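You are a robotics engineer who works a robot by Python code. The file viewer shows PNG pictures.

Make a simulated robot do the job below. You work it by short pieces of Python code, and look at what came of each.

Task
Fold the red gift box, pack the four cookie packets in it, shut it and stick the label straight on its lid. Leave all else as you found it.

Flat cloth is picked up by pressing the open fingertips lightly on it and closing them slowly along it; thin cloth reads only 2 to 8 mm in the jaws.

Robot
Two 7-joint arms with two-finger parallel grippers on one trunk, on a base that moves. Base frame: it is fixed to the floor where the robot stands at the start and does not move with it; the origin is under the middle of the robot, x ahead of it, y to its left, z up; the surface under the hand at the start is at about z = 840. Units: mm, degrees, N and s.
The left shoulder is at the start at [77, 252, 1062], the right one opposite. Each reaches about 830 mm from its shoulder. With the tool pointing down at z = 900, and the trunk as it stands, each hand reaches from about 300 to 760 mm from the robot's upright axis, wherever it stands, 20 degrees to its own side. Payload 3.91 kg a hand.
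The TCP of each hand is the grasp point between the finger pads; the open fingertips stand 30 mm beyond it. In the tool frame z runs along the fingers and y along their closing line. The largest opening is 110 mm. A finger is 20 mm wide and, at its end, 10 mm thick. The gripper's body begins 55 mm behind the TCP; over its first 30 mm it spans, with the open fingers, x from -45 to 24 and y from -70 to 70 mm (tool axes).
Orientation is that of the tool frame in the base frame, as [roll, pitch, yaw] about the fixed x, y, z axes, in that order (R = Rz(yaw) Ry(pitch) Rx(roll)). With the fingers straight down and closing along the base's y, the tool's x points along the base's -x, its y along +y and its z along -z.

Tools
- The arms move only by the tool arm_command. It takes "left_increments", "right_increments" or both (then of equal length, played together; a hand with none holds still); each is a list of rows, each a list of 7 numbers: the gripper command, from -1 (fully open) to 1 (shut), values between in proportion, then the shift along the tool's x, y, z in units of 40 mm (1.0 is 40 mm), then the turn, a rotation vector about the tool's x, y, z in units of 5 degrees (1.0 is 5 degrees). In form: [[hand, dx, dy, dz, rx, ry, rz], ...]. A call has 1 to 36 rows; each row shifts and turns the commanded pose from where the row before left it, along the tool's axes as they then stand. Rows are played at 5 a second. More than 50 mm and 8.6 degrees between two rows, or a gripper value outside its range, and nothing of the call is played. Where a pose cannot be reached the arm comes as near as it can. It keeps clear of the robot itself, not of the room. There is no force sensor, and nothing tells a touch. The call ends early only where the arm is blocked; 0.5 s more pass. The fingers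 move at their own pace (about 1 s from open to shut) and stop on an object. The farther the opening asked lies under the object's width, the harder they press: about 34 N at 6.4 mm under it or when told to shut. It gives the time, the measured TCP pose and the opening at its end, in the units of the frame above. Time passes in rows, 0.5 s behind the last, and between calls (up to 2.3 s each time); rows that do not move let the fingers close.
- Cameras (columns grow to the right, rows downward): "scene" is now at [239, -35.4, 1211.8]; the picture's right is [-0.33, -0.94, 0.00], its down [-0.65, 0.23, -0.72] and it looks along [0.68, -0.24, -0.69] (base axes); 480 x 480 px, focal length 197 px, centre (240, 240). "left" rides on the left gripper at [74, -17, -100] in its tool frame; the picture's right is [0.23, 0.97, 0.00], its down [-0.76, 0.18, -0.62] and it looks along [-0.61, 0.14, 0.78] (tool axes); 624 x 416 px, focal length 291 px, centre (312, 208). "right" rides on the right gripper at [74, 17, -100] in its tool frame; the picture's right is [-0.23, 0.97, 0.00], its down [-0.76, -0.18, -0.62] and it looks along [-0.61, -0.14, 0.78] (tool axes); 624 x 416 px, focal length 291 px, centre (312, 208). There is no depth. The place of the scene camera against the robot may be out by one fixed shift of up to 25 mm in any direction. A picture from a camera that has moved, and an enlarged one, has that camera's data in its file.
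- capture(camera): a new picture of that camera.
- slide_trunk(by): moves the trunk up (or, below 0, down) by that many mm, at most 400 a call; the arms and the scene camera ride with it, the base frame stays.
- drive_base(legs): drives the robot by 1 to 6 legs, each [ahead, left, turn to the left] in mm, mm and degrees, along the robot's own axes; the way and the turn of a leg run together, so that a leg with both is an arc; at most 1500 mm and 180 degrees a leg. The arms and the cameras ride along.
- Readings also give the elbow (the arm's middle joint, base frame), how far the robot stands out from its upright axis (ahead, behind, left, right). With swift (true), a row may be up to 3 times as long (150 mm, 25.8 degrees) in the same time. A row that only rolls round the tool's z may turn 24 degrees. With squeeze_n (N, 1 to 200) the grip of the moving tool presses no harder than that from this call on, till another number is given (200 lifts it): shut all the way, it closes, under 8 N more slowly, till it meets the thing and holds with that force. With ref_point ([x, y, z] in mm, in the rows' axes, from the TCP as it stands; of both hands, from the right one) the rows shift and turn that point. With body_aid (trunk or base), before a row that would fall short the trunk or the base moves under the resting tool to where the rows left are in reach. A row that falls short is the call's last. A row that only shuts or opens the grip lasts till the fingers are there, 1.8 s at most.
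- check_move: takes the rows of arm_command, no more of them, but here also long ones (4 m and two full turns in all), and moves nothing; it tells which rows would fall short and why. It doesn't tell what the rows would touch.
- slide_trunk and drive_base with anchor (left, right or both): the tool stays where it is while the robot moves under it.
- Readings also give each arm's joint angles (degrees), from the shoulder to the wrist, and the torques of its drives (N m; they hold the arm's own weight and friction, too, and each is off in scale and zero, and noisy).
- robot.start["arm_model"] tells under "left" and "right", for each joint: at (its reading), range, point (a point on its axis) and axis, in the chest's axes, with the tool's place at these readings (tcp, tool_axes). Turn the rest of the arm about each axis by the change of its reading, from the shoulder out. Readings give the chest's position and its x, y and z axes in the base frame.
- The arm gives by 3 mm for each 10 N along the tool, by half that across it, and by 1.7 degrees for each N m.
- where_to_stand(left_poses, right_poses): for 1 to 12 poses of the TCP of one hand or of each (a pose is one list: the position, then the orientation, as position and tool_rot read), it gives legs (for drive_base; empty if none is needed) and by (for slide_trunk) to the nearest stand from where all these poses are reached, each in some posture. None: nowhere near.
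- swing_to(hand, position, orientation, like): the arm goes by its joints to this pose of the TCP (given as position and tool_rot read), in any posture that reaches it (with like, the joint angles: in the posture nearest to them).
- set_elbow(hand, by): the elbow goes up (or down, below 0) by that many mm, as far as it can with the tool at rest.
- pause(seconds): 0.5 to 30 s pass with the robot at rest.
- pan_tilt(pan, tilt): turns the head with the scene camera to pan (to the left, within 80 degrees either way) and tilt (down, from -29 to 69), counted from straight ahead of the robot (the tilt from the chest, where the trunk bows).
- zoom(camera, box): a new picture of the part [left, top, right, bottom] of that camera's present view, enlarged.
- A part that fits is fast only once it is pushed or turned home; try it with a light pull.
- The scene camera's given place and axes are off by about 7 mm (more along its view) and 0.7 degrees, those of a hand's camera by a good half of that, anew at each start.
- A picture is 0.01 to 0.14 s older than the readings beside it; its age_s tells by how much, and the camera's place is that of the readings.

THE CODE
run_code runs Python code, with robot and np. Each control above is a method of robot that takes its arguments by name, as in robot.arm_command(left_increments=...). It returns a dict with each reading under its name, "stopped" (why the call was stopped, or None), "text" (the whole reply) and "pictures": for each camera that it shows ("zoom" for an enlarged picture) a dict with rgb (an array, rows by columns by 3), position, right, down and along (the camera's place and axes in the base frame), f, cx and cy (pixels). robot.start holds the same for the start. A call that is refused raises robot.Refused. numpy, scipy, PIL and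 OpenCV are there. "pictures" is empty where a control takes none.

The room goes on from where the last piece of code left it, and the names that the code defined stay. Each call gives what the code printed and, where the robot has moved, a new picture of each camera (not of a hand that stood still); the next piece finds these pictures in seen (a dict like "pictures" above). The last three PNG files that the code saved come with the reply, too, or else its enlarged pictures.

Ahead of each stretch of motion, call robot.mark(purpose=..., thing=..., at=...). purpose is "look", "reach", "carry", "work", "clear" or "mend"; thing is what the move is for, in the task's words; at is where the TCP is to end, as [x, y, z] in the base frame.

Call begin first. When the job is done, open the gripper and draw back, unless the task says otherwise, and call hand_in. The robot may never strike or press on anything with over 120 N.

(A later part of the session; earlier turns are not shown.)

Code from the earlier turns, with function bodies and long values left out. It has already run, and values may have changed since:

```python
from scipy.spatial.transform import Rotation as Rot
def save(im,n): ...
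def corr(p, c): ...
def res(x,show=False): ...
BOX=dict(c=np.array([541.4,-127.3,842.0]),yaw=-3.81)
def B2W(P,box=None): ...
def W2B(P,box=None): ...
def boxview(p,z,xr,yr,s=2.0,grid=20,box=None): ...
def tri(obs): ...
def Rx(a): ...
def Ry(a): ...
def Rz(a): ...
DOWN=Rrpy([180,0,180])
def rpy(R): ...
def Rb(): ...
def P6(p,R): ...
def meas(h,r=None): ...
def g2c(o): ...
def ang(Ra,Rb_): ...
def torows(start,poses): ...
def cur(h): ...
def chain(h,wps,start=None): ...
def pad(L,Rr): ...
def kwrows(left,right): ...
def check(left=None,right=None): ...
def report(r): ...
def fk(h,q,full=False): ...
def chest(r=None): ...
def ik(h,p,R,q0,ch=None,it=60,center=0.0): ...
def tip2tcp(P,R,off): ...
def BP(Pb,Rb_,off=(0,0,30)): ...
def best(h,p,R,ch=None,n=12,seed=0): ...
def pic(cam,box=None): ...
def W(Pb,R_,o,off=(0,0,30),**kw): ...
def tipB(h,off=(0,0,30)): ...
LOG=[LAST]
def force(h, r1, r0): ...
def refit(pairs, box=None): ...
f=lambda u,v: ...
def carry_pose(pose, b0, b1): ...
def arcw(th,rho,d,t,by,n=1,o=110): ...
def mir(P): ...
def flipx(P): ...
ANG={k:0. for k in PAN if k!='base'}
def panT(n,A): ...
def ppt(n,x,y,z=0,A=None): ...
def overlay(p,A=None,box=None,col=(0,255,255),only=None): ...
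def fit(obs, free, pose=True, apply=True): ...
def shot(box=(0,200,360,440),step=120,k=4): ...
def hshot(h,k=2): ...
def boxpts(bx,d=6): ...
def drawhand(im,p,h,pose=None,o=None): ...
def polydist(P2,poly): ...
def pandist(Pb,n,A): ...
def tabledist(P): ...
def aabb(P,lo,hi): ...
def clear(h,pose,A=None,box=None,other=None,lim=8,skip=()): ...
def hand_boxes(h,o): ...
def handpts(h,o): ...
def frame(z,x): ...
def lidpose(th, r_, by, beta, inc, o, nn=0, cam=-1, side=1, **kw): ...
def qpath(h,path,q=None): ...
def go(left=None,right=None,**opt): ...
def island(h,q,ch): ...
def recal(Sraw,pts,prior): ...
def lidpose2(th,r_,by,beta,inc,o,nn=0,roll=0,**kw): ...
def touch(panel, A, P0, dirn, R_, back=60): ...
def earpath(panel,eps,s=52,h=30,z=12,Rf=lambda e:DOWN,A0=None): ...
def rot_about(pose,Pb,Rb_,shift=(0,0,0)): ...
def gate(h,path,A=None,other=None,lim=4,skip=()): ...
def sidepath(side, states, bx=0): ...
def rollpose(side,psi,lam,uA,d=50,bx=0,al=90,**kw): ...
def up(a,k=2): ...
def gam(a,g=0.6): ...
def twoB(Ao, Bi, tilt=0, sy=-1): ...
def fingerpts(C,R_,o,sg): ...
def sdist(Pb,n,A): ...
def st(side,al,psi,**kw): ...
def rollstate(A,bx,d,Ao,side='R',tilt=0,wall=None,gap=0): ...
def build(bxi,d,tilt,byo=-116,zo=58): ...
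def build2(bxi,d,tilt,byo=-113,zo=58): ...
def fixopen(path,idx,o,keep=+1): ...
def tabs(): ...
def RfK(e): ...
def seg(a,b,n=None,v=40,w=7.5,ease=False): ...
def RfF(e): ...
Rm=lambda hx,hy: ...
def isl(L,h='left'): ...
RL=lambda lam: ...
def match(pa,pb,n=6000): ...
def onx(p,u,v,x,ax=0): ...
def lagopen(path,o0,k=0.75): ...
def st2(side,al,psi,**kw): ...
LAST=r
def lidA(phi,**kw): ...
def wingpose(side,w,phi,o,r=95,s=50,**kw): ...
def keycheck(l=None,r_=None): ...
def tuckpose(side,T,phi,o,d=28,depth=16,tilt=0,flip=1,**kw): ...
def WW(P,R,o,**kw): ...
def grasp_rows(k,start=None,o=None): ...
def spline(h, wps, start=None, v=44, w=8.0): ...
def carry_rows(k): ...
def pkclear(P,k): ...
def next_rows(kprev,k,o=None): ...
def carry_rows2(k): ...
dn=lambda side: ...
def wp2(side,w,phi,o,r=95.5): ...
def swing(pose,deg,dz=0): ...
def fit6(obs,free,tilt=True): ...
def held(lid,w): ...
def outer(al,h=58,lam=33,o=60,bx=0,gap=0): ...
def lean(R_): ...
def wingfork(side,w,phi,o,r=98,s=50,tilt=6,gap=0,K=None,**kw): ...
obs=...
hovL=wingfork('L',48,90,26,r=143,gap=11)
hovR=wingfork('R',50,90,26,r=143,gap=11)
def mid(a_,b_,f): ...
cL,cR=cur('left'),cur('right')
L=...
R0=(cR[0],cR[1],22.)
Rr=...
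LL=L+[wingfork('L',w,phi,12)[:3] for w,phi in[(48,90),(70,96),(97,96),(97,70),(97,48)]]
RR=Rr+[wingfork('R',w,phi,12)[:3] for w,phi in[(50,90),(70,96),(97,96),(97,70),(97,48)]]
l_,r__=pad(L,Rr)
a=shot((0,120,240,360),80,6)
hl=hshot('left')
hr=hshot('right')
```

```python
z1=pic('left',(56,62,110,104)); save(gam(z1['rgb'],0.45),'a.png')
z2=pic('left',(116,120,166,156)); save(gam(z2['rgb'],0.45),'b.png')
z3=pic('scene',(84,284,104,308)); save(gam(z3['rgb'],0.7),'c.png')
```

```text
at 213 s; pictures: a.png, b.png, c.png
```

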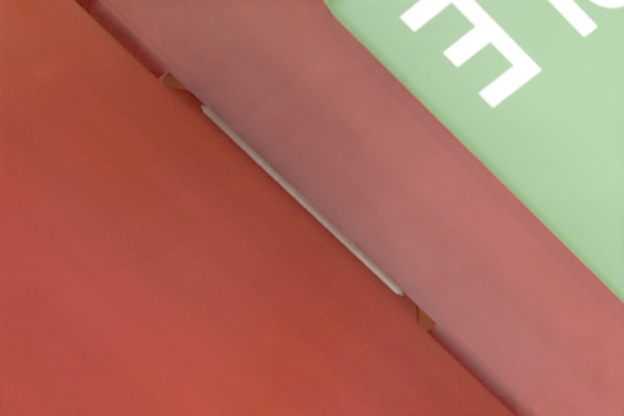

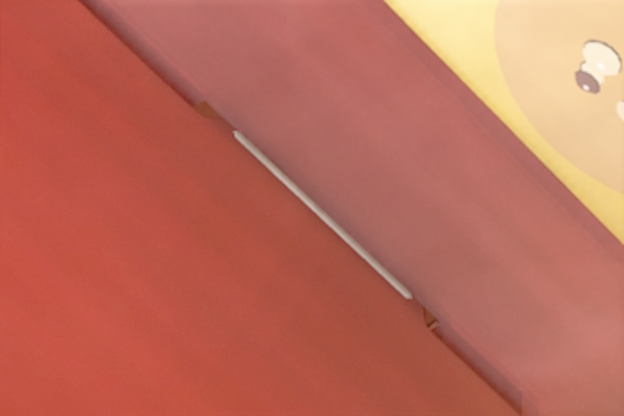

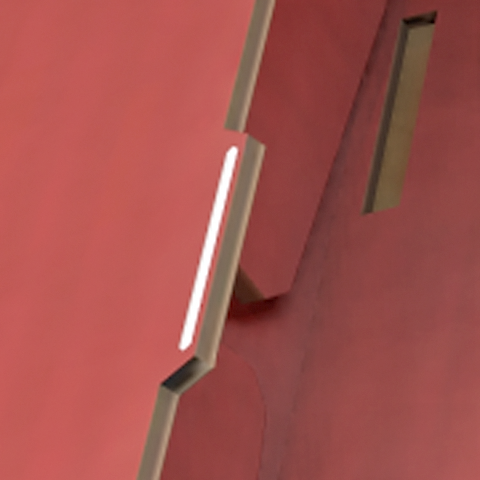

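```python
z1=pic('scene',(32,324,52,344)); save(gam(z1['rgb'],0.6),'a.png')
z2=pic('scene',(210,275,230,295)); save(gam(z2['rgb'],0.5),'b.png')
z3=pic('left',(320,60,360,100)); save(gam(z3['rgb'],0.6),'c.png')
import os,glob
print(os.getcwd(),len(glob.glob('*.png')),sorted(glob.glob('*.png'))[:10])
```

```text
/workdir/runs/start0 16 ['a.png', 'b.png', 'c.png', 'card.png', 'h.png', 'l.png', 'm.png', 'm1.png', 'r.png', 's.png']
at 213 s; pictures: a.png, b.png, c.png
```

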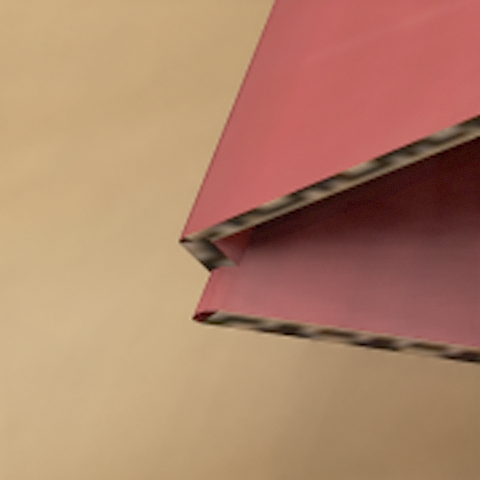

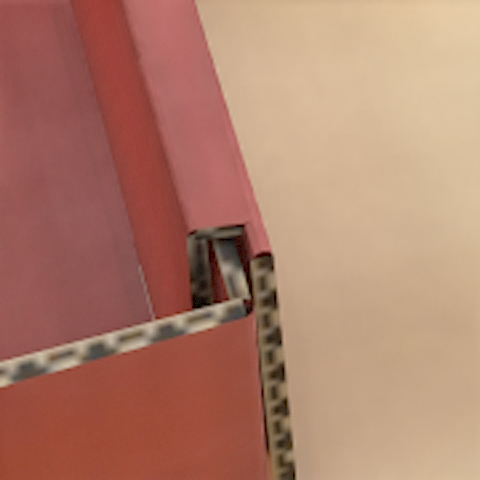

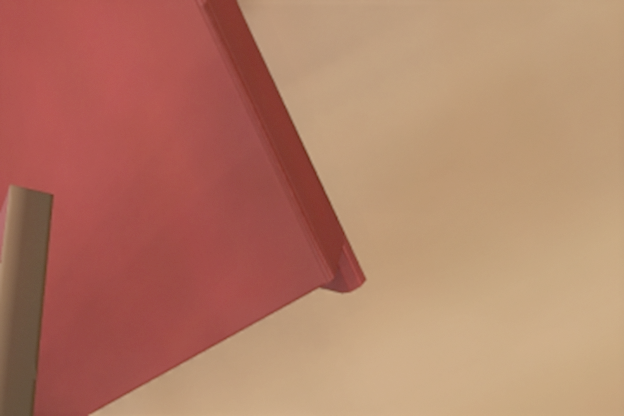

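```python
def onbx(p,u,v,bx):
    d=p['along']+p['right']*(u-p['cx'])/p['f']+p['down']*(v-p['cy'])/p['f']
    o=W2B(p['position']); dd=Rb().T@d
    return o+dd*(bx-o[0])/dd[0]
def dirang(p,a_,b_,bxa,bxb,sy):
    A_,B_=onbx(p,*a_,bxa),onbx(p,*b_,bxb); d=B_-A_
    return np.degrees(np.arctan2(d[2],sy*d[1]))%360,A_.round(1),B_.round(1)
print('OL',dirang(z1,(480,362),(198,320),-80.3,-80.3,1))
print('SL',dirang(z1,(211,272),(181,242),-76,-76,1),dirang(z1,(238,267),(205,240),-76,-76,1))
print('IL',dirang(z1,(190,238),(480,115),-76,-75,1))
print('IL long',dirang(a,(232,1283),(528,1160),-76,-73.1,1))
print('OR',dirang(z2,(297,480),(273,258),-80.3,-80.3,-1))
print('SR',dirang(z2,(244,225),(190,233),-76,-76,-1))
print('IR',dirang(z2,(187,238),(192,308),-76,-75.4,-1))
```

```text
OL (np.float64(61.38866314799146), array([-80.3, 148.7,  41.6]), array([-80.3, 160.1,  62.6]))
SL (np.float64(101.48079607601676), array([-76. , 160.1,  63.2]), array([-76. , 158.8,  69.5])) (np.float64(97.67736290968215), array([-76. , 158.1,  62.9]), array([-76. , 157.3,  68.7]))
IL (np.float64(167.62764971141948), array([-76. , 158. ,  69.7]), array([-75. , 131.7,  75.5]))
IL long (np.float64(168.48658256003722), array([-76. , 158.1,  70. ]), array([-73.1,  86. ,  84.6]))
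OR (np.float64(90.23987072009812), array([ -80.3, -124.9,   21.9]), array([ -80.3, -124.7,   71. ]))
SR (np.float64(168.54752653270336), array([ -76. , -122.5,   72.5]), array([ -76. , -116.3,   73.7]))
IR (np.float64(268.38200767649073), array([ -76. , -115.9,   72.9]), array([ -75.4, -115.5,   57.8]))
at 213 s; pictures: none, as the robot has not moved
```

```python
ANG.update(OL=61,SL=39,IL=68,FL=88,KL=88,SR=78,IR=100,WR=49)
PT=-33; bxo=12
def outer2(al,h,lam,o,bx=bxo,gap=0,pitch=PT,**kw):
    A=dict(ANG); A['OL']=al; A.update(kw); R_=Rx(-lam)@Ry(pitch)@DOWN
    C=ppt('OL',bx,123+h,-2.7,A)-R_[:,1]*o/2; nw=ppt('OL',0,0,-1,A)-ppt('OL',0,0,0,A)
    for it in range(3): C=C-nw*(sdist(fingerpts(C,R_,o,1),'OL',A)-gap)
    return W(C,R_,o)[:3],A
tb=lambda w_: np.round(W2B(w_[0]+w_[1]@[0,0,30]),1)
ancR=W((-13,-120.5,11),Ry(-14)@DOWN,24)[:3]
o1,A1=outer2(61,56,42,66,gap=7); print(tb(o1),clear('left',o1,A1,lim=10))
Pu=[];As=[]
for al,lam in[(66,40),(74,37.5),(82,35),(87,33),(90,31)]:
    o_,A_=outer2(al,56,lam,66); Pu.append(o_); As.append(A_); print(al,tb(o_),clear('left',o_,A_,lim=8,other=ancR))
Rl=[]
for lam,o,h in[(24,62,56),(17,59,56),(10,56,56)]:
    o_,A_=outer2(90,h,lam,o); Rl.append(o_); print(lam,tb(o_),clear('left',o_,A_,lim=8,other=ancR))
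for psi,d,h in[(112,46,57),(122,48,52),(135,51,44),(145,53,36),(155,55,28)]:
    A_=dict(ANG,OL=90,SL=psi/2-14,IL=psi/2+14,FL=90,KL=90)
    C,R_,o,Ao,Bi=rollstate(A_,bxo,d,(bxo,126,h),side='L',wall='OL',tilt=PT)
    w_=W(C,R_,o)[:3]; Rl.append(w_); print(psi,C.round(1),round(lean(R_),1),round(o,1),clear('left',w_,A_,other=ancR,lim=6))
A_=dict(ANG,OL=90,SL=65,IL=113,FL=90,KL=90)
for z in(22,18,15,13):
    w_=W((bxo,122,z),Rx(3)@Ry(PT)@DOWN,12); print(z,clear('left',w_,A_,lim=8),clear('left',w_,dict(A_,SL=90,IL=90),lim=8))
```

```text
[ 12.  134.2  65.3] {'tip-OL': 6.9, 'tip-IL': 0.9}
66 [ 12.  123.3  70.1] {'tip-OL': 0.0, 'tip-SL': 6.9, 'tip-IL': 6.0, 'fing-OL': 5.6, 'fing-SL': 6.9}
74 [ 12.  115.6  72. ] {'tip-OL': 0.0, 'fing-OL': 7.5}
82 [ 12.  107.6  72.8] {'tip-OL': 0.0}
87 [ 12.  102.4  72.7] {'tip-KL': 4.2, 'tip-OL': 0.0}
90 [12.  98.9 72. ] {'tip-KL': 1.9, 'tip-FL': 7.9, 'tip-OL': 0.0}
24 [12.  98.4 67.6] {'tip-KL': 1.8, 'tip-FL': 7.0, 'tip-OL': 0.0}
17 [12.  97.9 63.6] {'tip-KL': 1.6, 'tip-FL': 6.2, 'tip-OL': 0.0, 'tip-SL': 7.3, 'tip-IL': 3.1, 'fing-OL': 6.0, 'fing-SL': 7.3}
10 [12.  98.  59.9] {'tip-KL': 1.1, 'tip-FL': 5.5, 'tip-OL': 0.0, 'tip-SL': 4.5, 'tip-IL': 0.0, 'fing-OL': 3.5, 'fing-SL': 4.5}
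112 [ 12.  101.1  61.8] 11.1 50.0 {'tip-KL': 3.7, 'tip-OL': 0.0, 'tip-SL': 4.6, 'tip-IL': 0.0, 'fing-OL': 3.9, 'fing-SL': 4.7}
122 [ 12.  101.3  54.9] 6.9 48.3 {'tip-KL': 3.4, 'tip-FL': 5.7, 'tip-OL': 0.0, 'tip-SL': 3.8, 'tip-IL': 0.0, 'fing-OL': 2.5, 'fing-SL': 3.8}
135 [ 12.  102.8  45.1] 2.8 44.4 {'tip-KL': 3.1, 'tip-FL': 3.9, 'tip-OL': 0.0, 'tip-SL': 4.0, 'tip-IL': 0.0, 'fing-FL': 4.0, 'fing-OL': 1.0, 'fing-SL': 2.4}
145 [ 12.  105.2  36.8] 2.4 39.4 {'tip-KL': 3.1, 'tip-FL': 3.7, 'tip-OL': 0.0, 'tip-IL': 0.0, 'fing-KL': 5.4, 'fing-FL': 3.9, 'fing-OL': 0.9, 'fing-SL': 2.6}
155 [ 12.  108.5  28.7] 2.6 32.9 {'tip-KL': 3.1, 'tip-FL': 3.7, 'tip-OL': 0.0, 'tip-IL': 0.0, 'fing-KL': 4.8, 'fing-FL': 3.9, 'fing-OL': 0.9, 'fing-SL': 3.3}
22 {'tip-KL': 2.5, 'tip-FL': 3.2, 'tip-OL': 1.9, 'tip-IL': 0.0, 'fing-KL': 4.3, 'fing-FL': 3.5, 'fing-OL': 0.7, 'fing-SL': 1.5, 'fing-IL': 0.0, 'rail-SL': 5.3, 'rail-IL': 6.1} {'tip-KL': 2.5, 'tip-FL': 3.2, 'tip-OL': 1.9, 'tip-IL': 0.0, 'fing-KL': 4.3, 'fing-FL': 3.5, 'fing-OL': 0.7, 'fing-SL': 2.3, 'fing-IL': 0.0, 'rail-SL': 7.2}
18 {'tip-KL': 2.5, 'tip-FL': 3.2, 'tip-OL': 1.9, 'tip-IL': 0.0, 'fing-KL': 4.2, 'fing-FL': 3.5, 'fing-OL': 0.5, 'fing-SL': 1.3, 'fing-IL': 0.0, 'rail-FL': 8.0, 'rail-OL': 5.1, 'rail-SL': 2.6, 'rail-IL': 2.1} {'tip-KL': 2.5, 'tip-FL': 3.2, 'tip-OL': 1.9, 'tip-IL': 0.0, 'fing-KL': 4.2, 'fing-FL': 3.5, 'fing-OL': 0.5, 'fing-SL': 2.0, 'fing-IL': 0.0, 'rail-FL': 8.0, 'rail-OL': 5.1, 'rail-SL': 3.3, 'rail-IL': 4.8}
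15 {'tip-KL': 2.5, 'tip-FL': 3.2, 'tip-OL': 1.9, 'tip-IL': 0.0, 'fing-KL': 4.1, 'fing-FL': 3.5, 'fing-OL': 0.3, 'fing-SL': 1.3, 'fing-IL': 0.0, 'rail-FL': 5.0, 'rail-OL': 2.1, 'rail-SL': 0.0, 'rail-IL': 0.1} {'tip-KL': 2.5, 'tip-FL': 3.2, 'tip-OL': 1.9, 'tip-IL': 0.0, 'fing-KL': 4.1, 'fing-FL': 3.5, 'fing-OL': 0.3, 'fing-SL': 1.9, 'fing-IL': 0.0, 'rail-FL': 5.0, 'rail-OL': 2.1, 'rail-SL': 0.4, 'rail-IL': 1.8}
13 {'tip-base': 6.4, 'tip-KL': 2.6, 'tip-FL': 3.2, 'tip-OL': 1.9, 'tip-IL': 0.0, 'fing-KL': 4.1, 'fing-FL': 3.3, 'fing-OL': 0.2, 'fing-SL': 1.2, 'fing-IL': 0.0, 'rail-FL': 3.0, 'rail-OL': 0.1, 'rail-SL': 0.0, 'rail-IL': 0.1} {'tip-base': 6.4, 'tip-KL': 2.6, 'tip-FL': 3.2, 'tip-OL': 1.9, 'tip-IL': 0.0, 'fing-KL': 4.1, 'fing-FL': 3.3, 'fing-OL': 0.2, 'fing-SL': 1.8, 'fing-IL': 0.0, 'rail-FL': 3.0, 'rail-OL': 0.1, 'rail-SL': 0.0, 'rail-IL': 0.0}
at 213 s; pictures: none, as the robot has not moved
```

```python
ANG.update(OL=61,SL=39,IL=68)
o1,A1=outer2(61,56,47,72,gap=7); print(tb(o1),clear('left',o1,A1,lim=10))
pre=(o1[0]-o1[1][:,2]*30+np.array([0,2,0.]),o1[1],72)
cL,cR=cur('left'),cur('right')
G=spline('left',[WW(B2W((12,152,214)),mid(cL[1],o1[1],0.18),32),WW(B2W((-8,160,165)),mid(cL[1],o1[1],0.55),55),WW(B2W((-10,163,112)),mid(cL[1],o1[1],0.88),72),pre],v=40,w=8.2)+[o1]
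gate('left',G,lim=7)
Rr=spline('right',[WW(B2W((16,-142,216)),mid(cR[1],ancR[1],0.15),26),WW(B2W((-6,-130,170)),mid(cR[1],ancR[1],0.55),26),WW(B2W((-13,-120.5,92)),mid(cR[1],ancR[1],0.98),26),ancR],v=42,w=8)
Rr+=[(ancR[0],ancR[1],5.)]
gate('right',Rr[:-1],lim=5)
print(len(G),len(Rr))
Pu=[];As=[]
for al,lam,o in[(66,44,72),(74,40,70),(82,36,68),(87,33,66),(90,31,66)]:
    o_,A_=outer2(al,56,lam,o); Pu.append(o_); As.append(A_)
for w_ in G+Pu: print(tb(w_),round(w_[2]))
keycheck(G+Pu+Rl+[W((bxo,122,5),Rx(3)@Ry(PT)@DOWN,12)[:3]],Rr)
q=np.array(LAST['left_joint angles']); ds=[]
for p,R,o in G+Pu+Rl:
    q,e,m=ik('left',p,R,q,it=16,center=0); d,el=island('left',q,chest()); ds.append(d)
print(np.round(ds))
```

```text
[ 12.  134.5  69.4] {'tip-OL': 6.8, 'tip-IL': 9.4}
left 10 {'tip-OL': 6.8}
right 6 {'tip-IR': 4.4}
11 8
[ 24.5 149.4 214.2] 29
[ 10.1 152.6 213.7] 33
[  2.2 155.2 205.5] 39
[ -3.4 157.5 190.2] 46
[ -6.9 159.3 172.8] 52
[ -8.9 160.6 157.7] 58
[-10.4 162.  142.6] 63
[-10.8 163.  126.3] 68
[ -9.5 162.6 108.2] 72
[ -4.4 154.9  86.5] 72
[ 12.  134.5  69.4] 72
[ 12.  123.   73.8] 72
[ 12.  115.2  74.3] 70
[ 12.  107.2  73.9] 68
[ 12.  102.4  72.7] 66
[12.  98.9 72. ] 66
    every row is in reach
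[280. 259. 235. 208. 182. 160. 141. 124. 112. 103. 108. 118. 129. 142. 153. 160. 180. 202. 225. 219. 231. 242. 239. 234.]
at 213 s; pictures: scene
```

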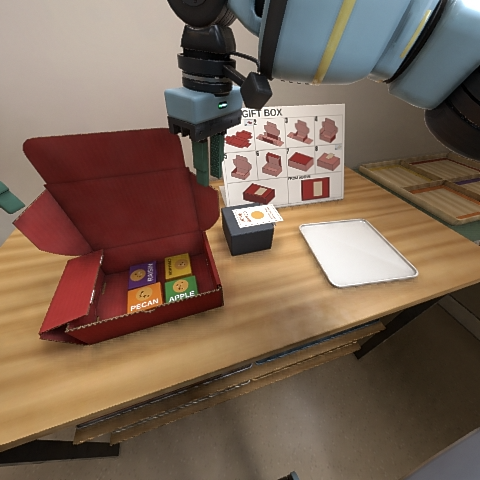

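```python
robot.mark(purpose='mend',thing='left side wall of the red gift box',at=[float(v) for v in Pu[-1][0]])
r=go(G+Pu,Rr); print(tipB('left'),tipB('right'))
ANG.update(OL=87,SL=35,IL=72,FL=90,KL=90)
a=shot((0,120,240,360),80,6); save(overlay(a),'a.png')
hl=hshot('left'); save(overlay(hl),'b.png')
z1=pic('scene',(52,318,72,338)); save(gam(z1['rgb'],0.6),'c.png')
```

```text
left B [ -3.7 114.2  95. ] meas-cmd [0.7 2.3 1.4] rot [0.1 0.1 0.6] open 66.9 q [132.7, 58.2, -99.8, 126.4, 67.6, -49.1, 87.5]
right B [ -18.7 -121.9   43.6] meas-cmd [ 1.6 -1.4  3.5] rot [-0.2  0.3 -0. ] open 9.0 q [141.2, 22.9, -110.7, 108.4, 88.7, -71.1, 85.7]
t 216.5 stopped None chest [58.9, -300.8, 1073.6]
[ 12.8 101.4  73.4] [ -11.6 -122.    14.5]
at 217 s; pictures: scene, right, left, a.png, b.png, c.png
```

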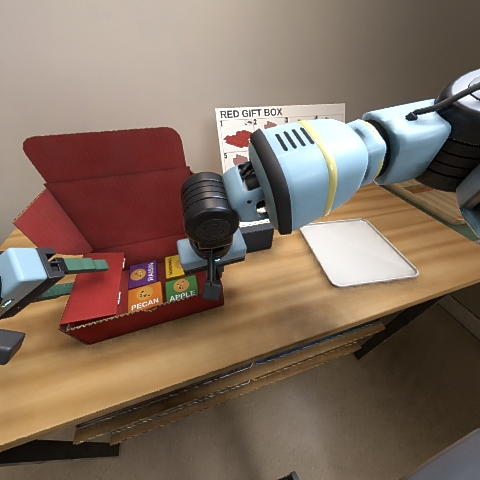

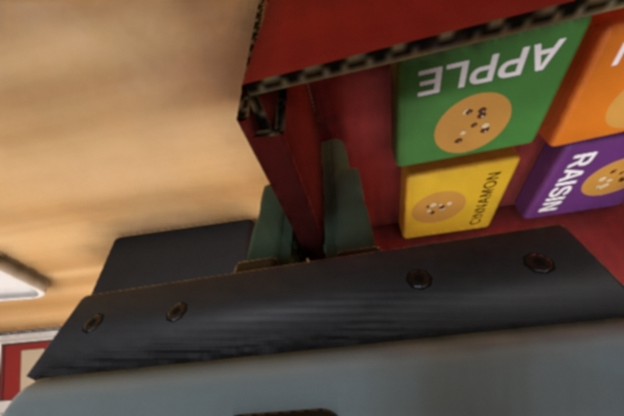

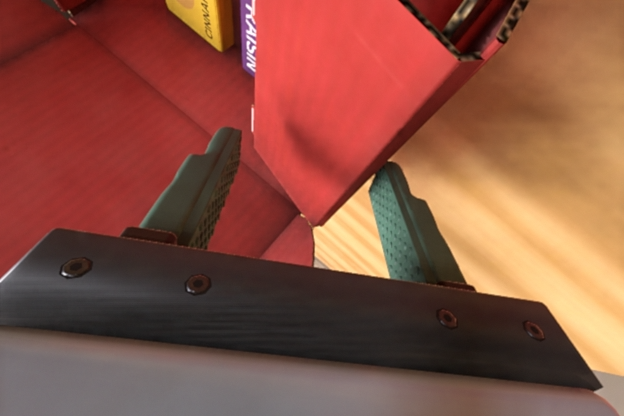

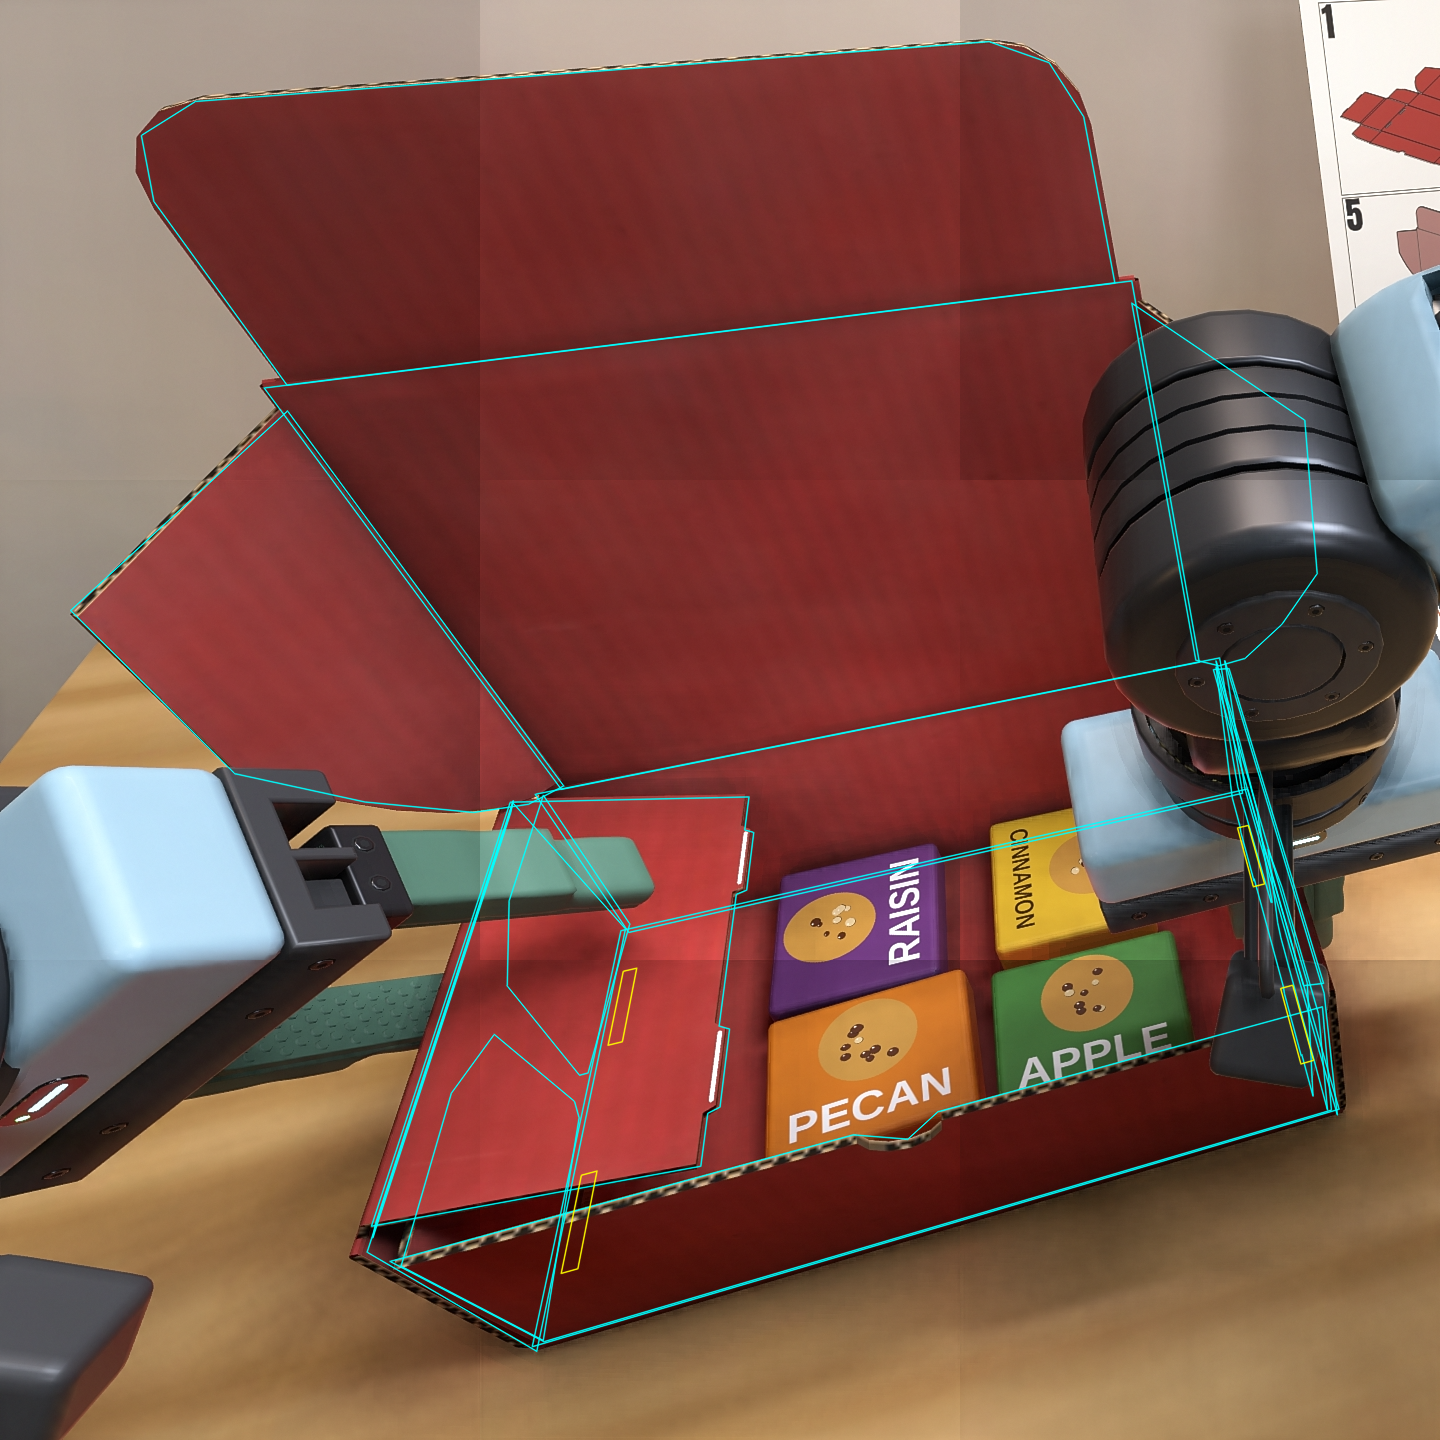

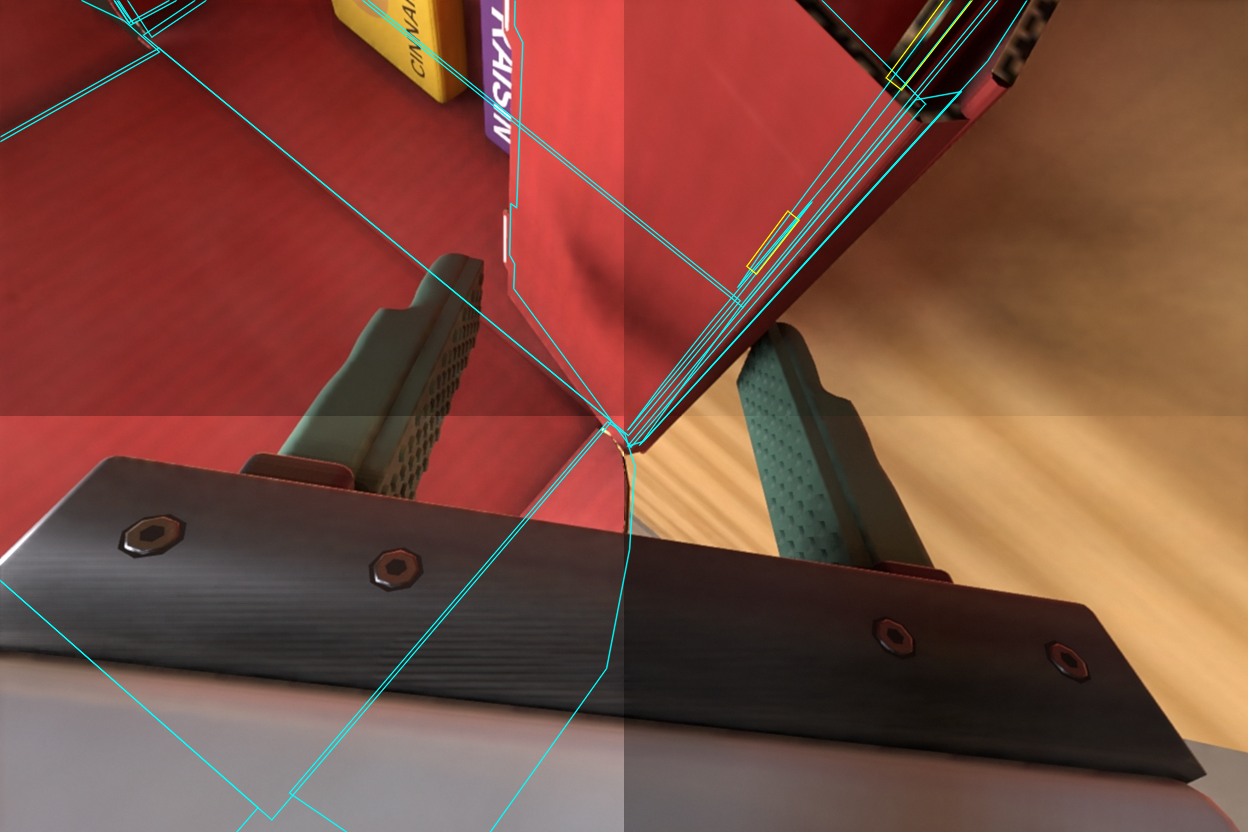

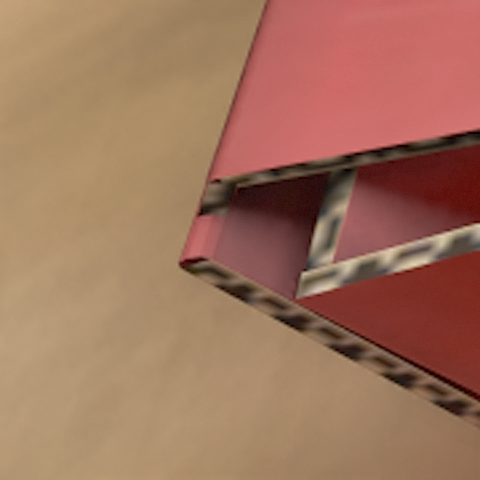

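```python
z2=pic('left',(285,195,345,235)); save(gam(z2['rgb'],0.6),'a.png')
z3=pic('left',(425,0,530,70)); save(gam(z3['rgb'],0.5),'b.png')
print('OL',dirang(z1,(470,420),(180,265),-80.3,-80.3,1))
print('SL',dirang(z1,(199,213),(208,181),-76,-76,1))
print('IL',dirang(z1,(215,179),(480,130),-76,-75.2,1))
```

```text
OL (np.float64(85.46307402897546), array([-80.3, 126.5,  30.9]), array([-80.3, 129.8,  72.5]))
SL (np.float64(124.75677474023692), array([-76. , 128.8,  73.7]), array([-76. , 125.5,  78.4]))
IL (np.float64(193.45528890590404), array([-76. , 125. ,  78.4]), array([-75.2, 105.5,  73.8]))
at 217 s; pictures: a.png, b.png
```

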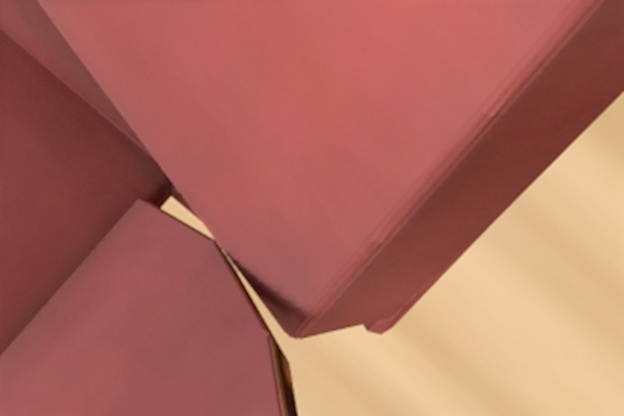

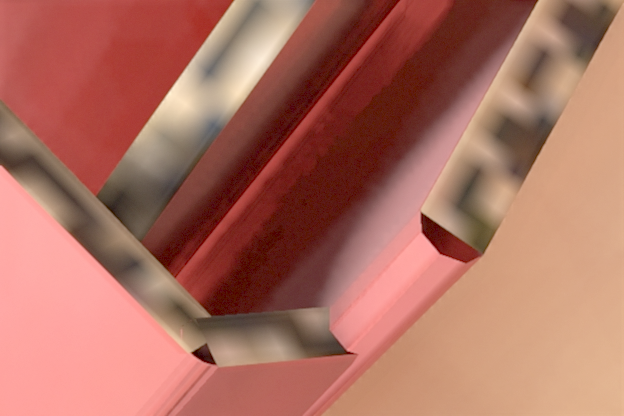

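```python
Rl=[]
for lam,o,h in[(24,62,56),(17,59,56),(10,56,56)]:
    o_,A_=outer2(90,h,lam,o,gap=-1.5); Rl.append(o_)
for psi,d,h in[(112,46,57),(122,48,52),(135,51,44),(145,53,36),(155,55,28)]:
    A_=dict(ANG,OL=90,SL=psi/2-14,IL=psi/2+14,FL=90,KL=90)
    C,R_,o,Ao,Bi=rollstate(A_,bxo,d,(bxo,126,h),side='L',wall='OL',tilt=PT)
    Rl.append(W(C+[0,-2,0],R_,o-0.5)[:3])
Rp=lambda l_: Rx(l_)@Ry(PT)@DOWN
Rl+=[W((bxo,112.3,24),Rp(0),22.5)[:3],W((bxo,117,22),Rp(1.5),13)[:3],W((bxo,120.5,21.5),Rp(3),0)[:3]]
Rl=lagopen(Rl,66)
for w_ in Rl: print(tb(w_),round(w_[2],1),round(lean(w_[1]),1))
robot.mark(purpose='mend',thing='left side wall of the red gift box',at=[float(v) for v in Rl[-1][0]])
r=go(Rl); print(tipB('left'),tipB('right'))
ANG.update(OL=90,SL=75,IL=105,FL=90,KL=90)
a=shot((0,120,240,360),80,6); save(overlay(a),'a.png')
hl=hshot('left'); save(overlay(hl),'b.png')
zs=pic('scene',(94,277,114,297)); save(gam(zs['rgb'],0.6),'c.png')
```

```text
[12.  96.9 67.6] 65.0 24.5
[12.  96.4 63.6] 61.2 17.6
[12.  96.5 59.9] 58.2 10.6
[12.  99.1 61.8] 54.4 11.6
[12.  99.3 54.9] 49.1 7.5
[ 12.  100.8  45.1] 46.8 3.4
[ 12.  103.2  36.8] 42.6 3.0
[ 12.  106.5  28.7] 37.3 3.2
[ 12.  112.3  24. ] 29.9 0.6
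[ 12. 117.  22.] 20.1 -0.9
[ 12.  120.5  21.5] 9.8 -2.4
[ 12.  120.5  21.5] 0 -2.4
left B [ -5.6 117.5  52.4] meas-cmd [-1.3 -1.7  5.8] rot [-1.8 -0.5 -0.4] open 8.9 q [137.5, 42.7, -109.0, 124.7, 59.9, -73.5, 87.1]
right B [ -18.9 -121.9   44.4] meas-cmd [ 1.4 -1.4  4.3] rot [-0.3  0.3 -0.1] open 9.0 q [141.4, 22.8, -110.7, 108.3, 88.8, -71.3, 85.6]
t 219.2 stopped None chest [59.4, -301.4, 1072.8]
[ 10.9 117.9  27.4] [ -11.8 -122.    15.3]
at 219 s; pictures: scene, left, a.png, b.png, c.png
```

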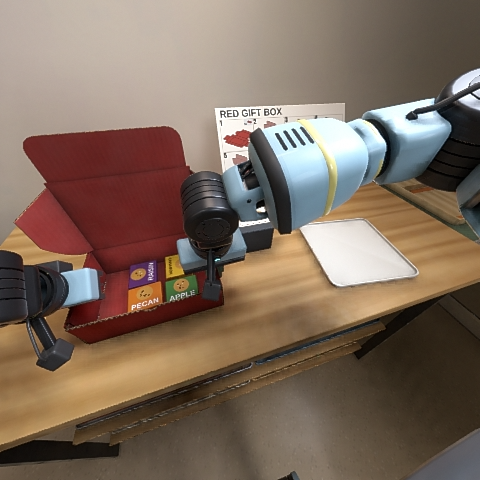

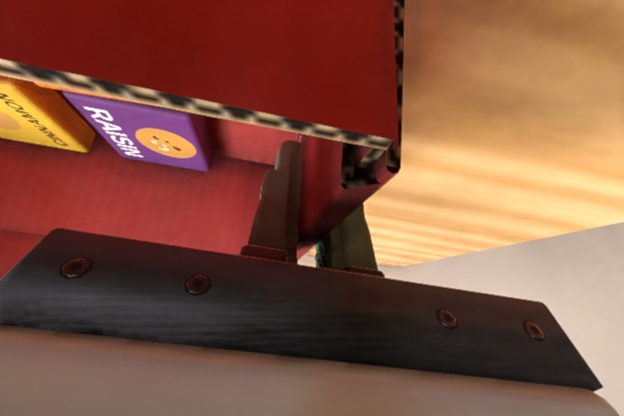

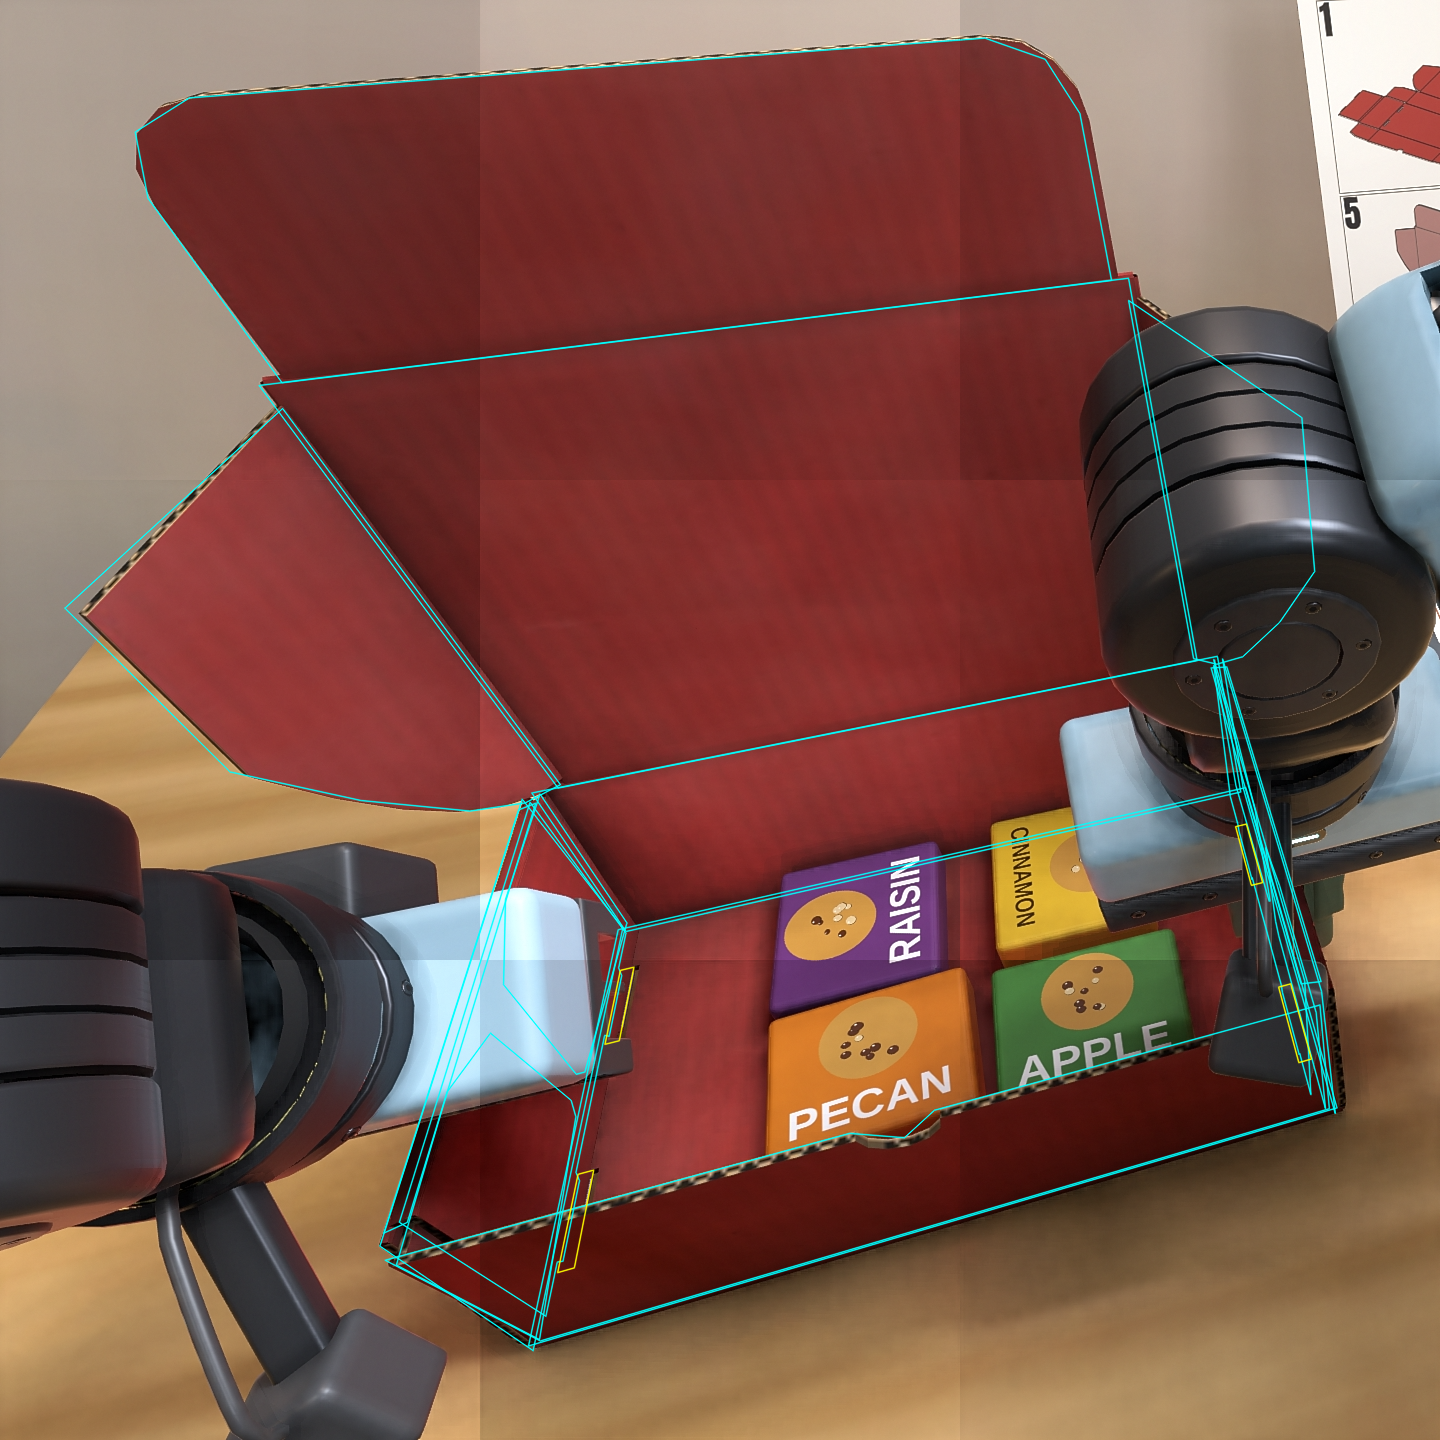

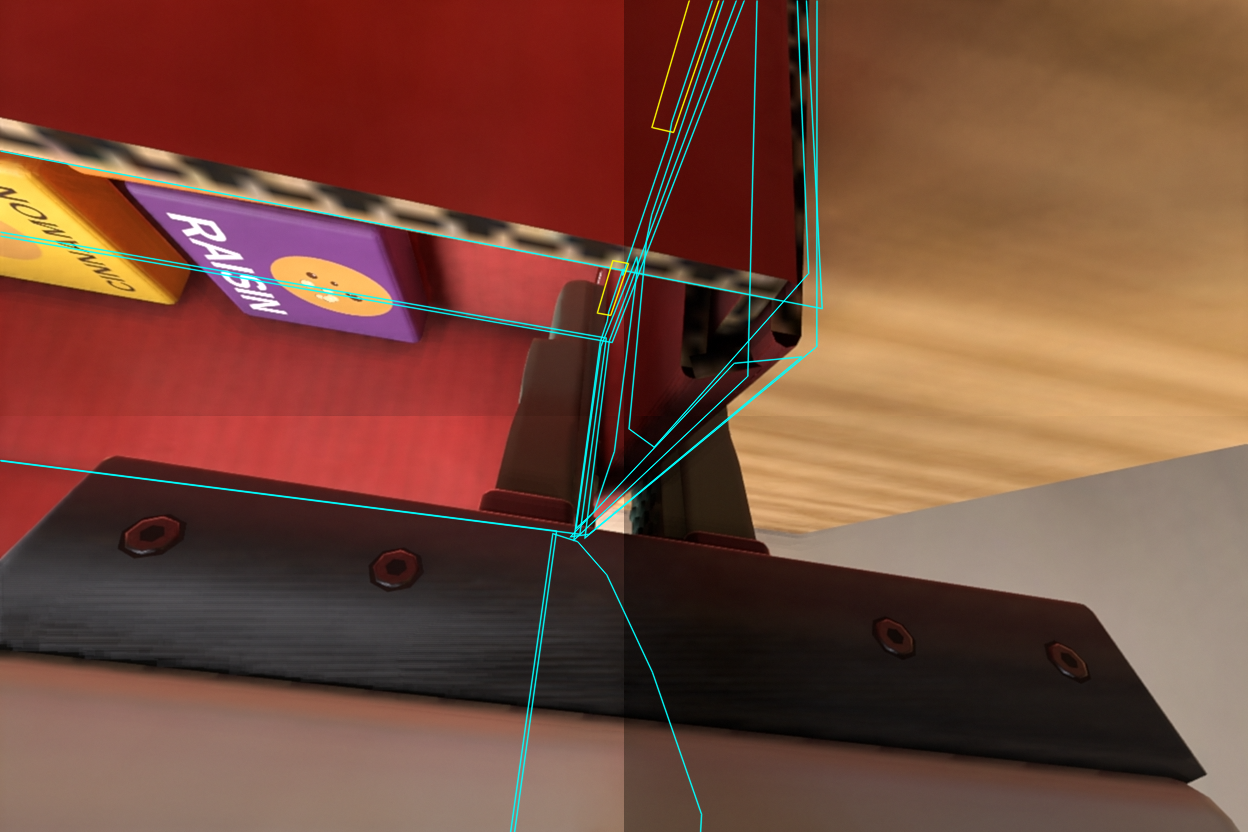

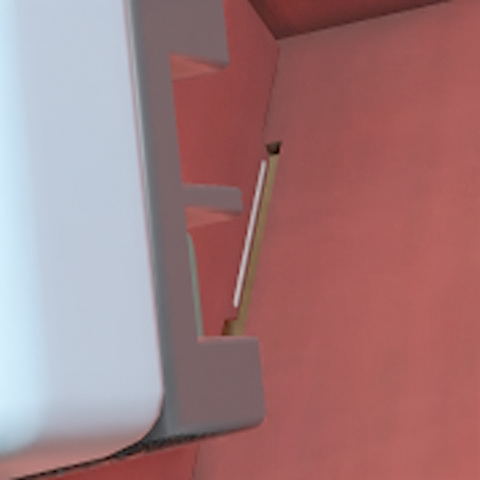

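```python
z3=pic('left',(330,130,420,200)); save(gam(z3['rgb'],0.4),'a.png')
z4=pic('scene',(58,318,78,338)); save(gam(z4['rgb'],0.45),'b.png')
z5=pic('right',(225,75,315,145)); save(gam(z5['rgb'],0.4),'c.png')
```

```text
at 219 s; pictures: a.png, b.png, c.png
```

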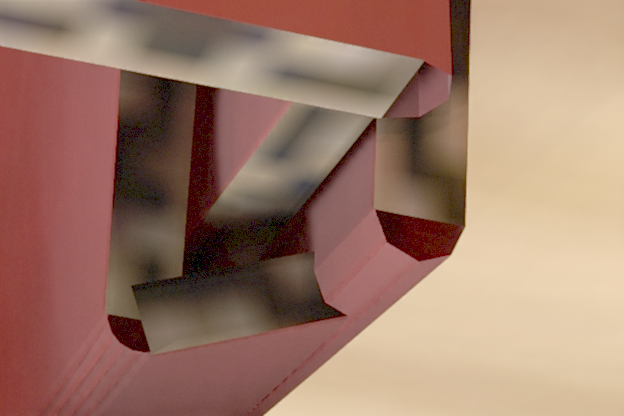

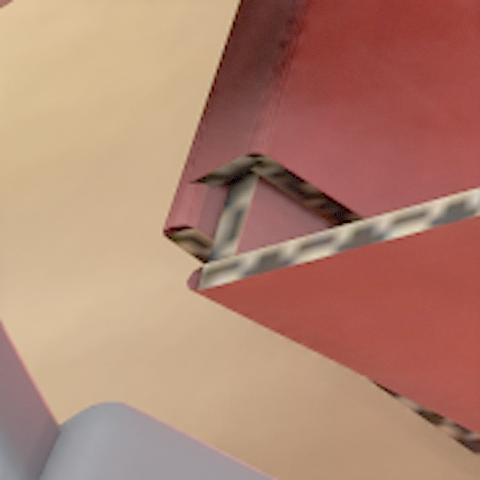

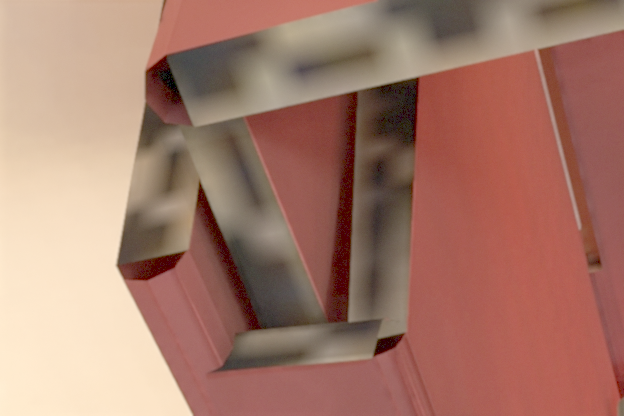

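```python
print('SL',dirang(z3,(343,315),(150,352),-76,-76,1),dirang(z3,(312,252),(132,286),-76,-76,1))
print('IL',dirang(z3,(107,312),(121,72),-76,-75.6,1),'OL',dirang(z3,(470,0),(466,225),-80.3,-80.3,1))
print('SL scene',dirang(z4,(193,180),(250,153),-76,-76,1))
print('SR',dirang(z5,(215,372),(374,357),-76,-76,-1),dirang(z5,(238,332),(381,319),-76,-76,-1))
print('IR',dirang(z5,(407,332),(418,80),-76,-75.2,-1),'OR',dirang(z5,(146,105),(117,265),-80.3,-80.3,-1))
```

```text
SL (np.float64(159.1800233114318), array([-76. , 119.1,  73.3]), array([-76. , 113.5,  75.4])) (np.float64(158.76367753042237), array([-76. , 118.1,  71.5]), array([-76. , 112.8,  73.5]))
IL (np.float64(269.566882484112), array([-76. , 112.2,  74.4]), array([-75.6, 112.1,  66.5])) OL (np.float64(90.45888872465234), array([-80.3, 120.8,  65.1]), array([-80.3, 120.7,  72.1]))
SL scene (np.float64(161.65459971894393), array([-76. , 120.2,  74.1]), array([-76. , 114.5,  76. ]))
SR (np.float64(169.59413079856554), array([ -76. , -122.6,   74.1]), array([ -76. , -116.9,   75.1])) (np.float64(168.7996339639875), array([ -76. , -121.9,   72.1]), array([ -76. , -116.7,   73.1]))
IR (np.float64(269.89324093702805), array([ -76. , -115.7,   74.1]), array([ -75.2, -115.7,   56.9])) OR (np.float64(90.29666683800372), array([ -80.3, -124.4,   63.5]), array([ -80.3, -124.4,   73.2]))
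at 219 s; pictures: none, as the robot has not moved
```

```python
Pr=[W((bxo,119.7,21.5),Rp(2.5),9)[:3],W((bxo,119.7,14),Rp(2.5),9)[:3],W((bxo,119.7,8),Rp(2.5),9)[:3],W((bxo,119.7,3),Rp(2.5),9)[:3]]
robot.mark(purpose='work',thing='left side wall of the red gift box (press its tabs home)',at=[float(v) for v in Pr[-1][0]])
r=go(Pr); print(tipB('left'),tipB('right'))
z3=pic('left',(320,150,440,230)); save(gam(z3['rgb'],0.4),'a.png')
z4=pic('scene',(58,318,78,338)); save(gam(z4['rgb'],0.45),'b.png')
zs=pic('scene',(94,277,114,297)); save(gam(zs['rgb'],0.6),'c.png')
```

```text
left B [ -4.7 118.4  39. ] meas-cmd [-0.4 -0.2 10.9] rot [-1.1  0.4 -0.3] open 10.9 q [135.7, 42.3, -109.4, 124.0, 59.0, -73.5, 87.5]
right B [ -19.1 -121.4   44.4] meas-cmd [ 1.2 -0.9  4.3] rot [-0.2  0.2 -0. ] open 9.0 q [141.3, 22.8, -110.7, 108.3, 88.8, -71.2, 85.6]
t 220.2 stopped None chest [59.1, -301.2, 1073.0]
[ 11.4 118.9  13.7] [ -11.9 -121.5   15.3]
at 220 s; pictures: scene, left, a.png, b.png, c.png
```

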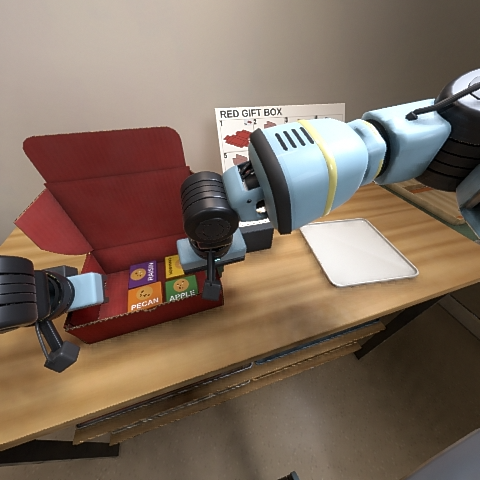

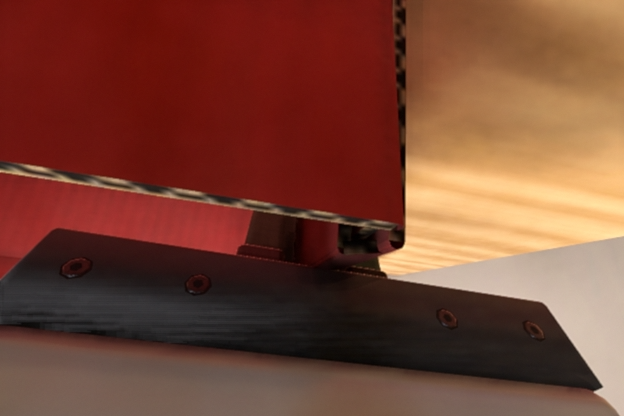

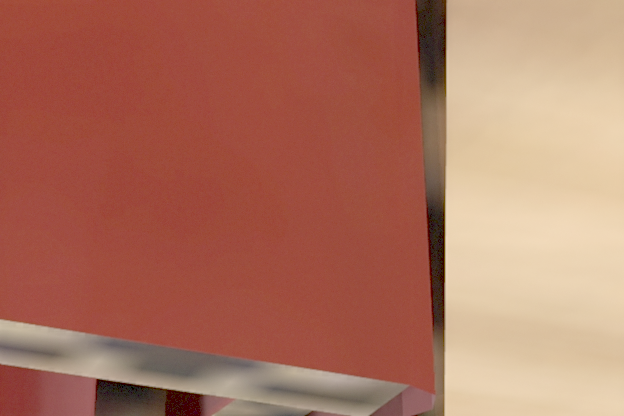

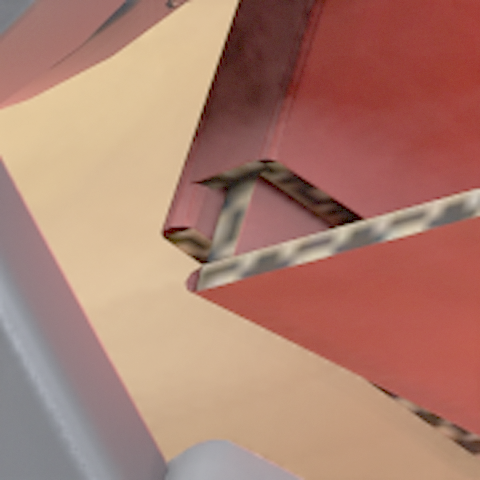

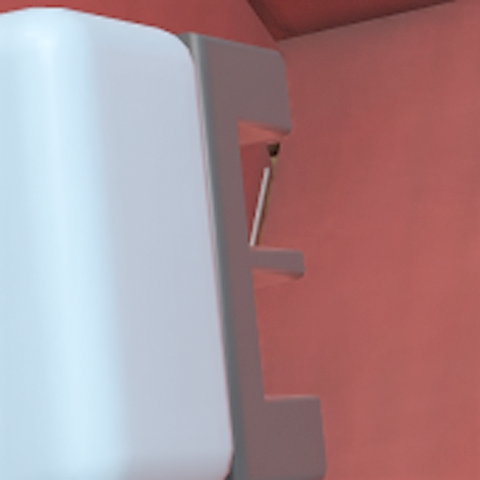

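```python
z3=pic('left',(325,205,415,265)); save(gam(z3['rgb'],0.35),'a.png')
print('SL scene',dirang(z4,(194,182),(262,160),-76,-76,1))
print(LOG[-2]['left_joint torques'],LOG[-1]['left_joint torques'])
```

```text
SL scene (np.float64(174.0920317992335), array([-76. , 120.9,  73.6]), array([-76. , 114.9,  74.2]))
[18.41, 0.69, 4.01, -1.92, 0.02, -0.93, -0.25] [11.47, -1.32, 1.79, 0.41, 0.93, 0.01, 0.03]
at 220 s; pictures: a.png
```

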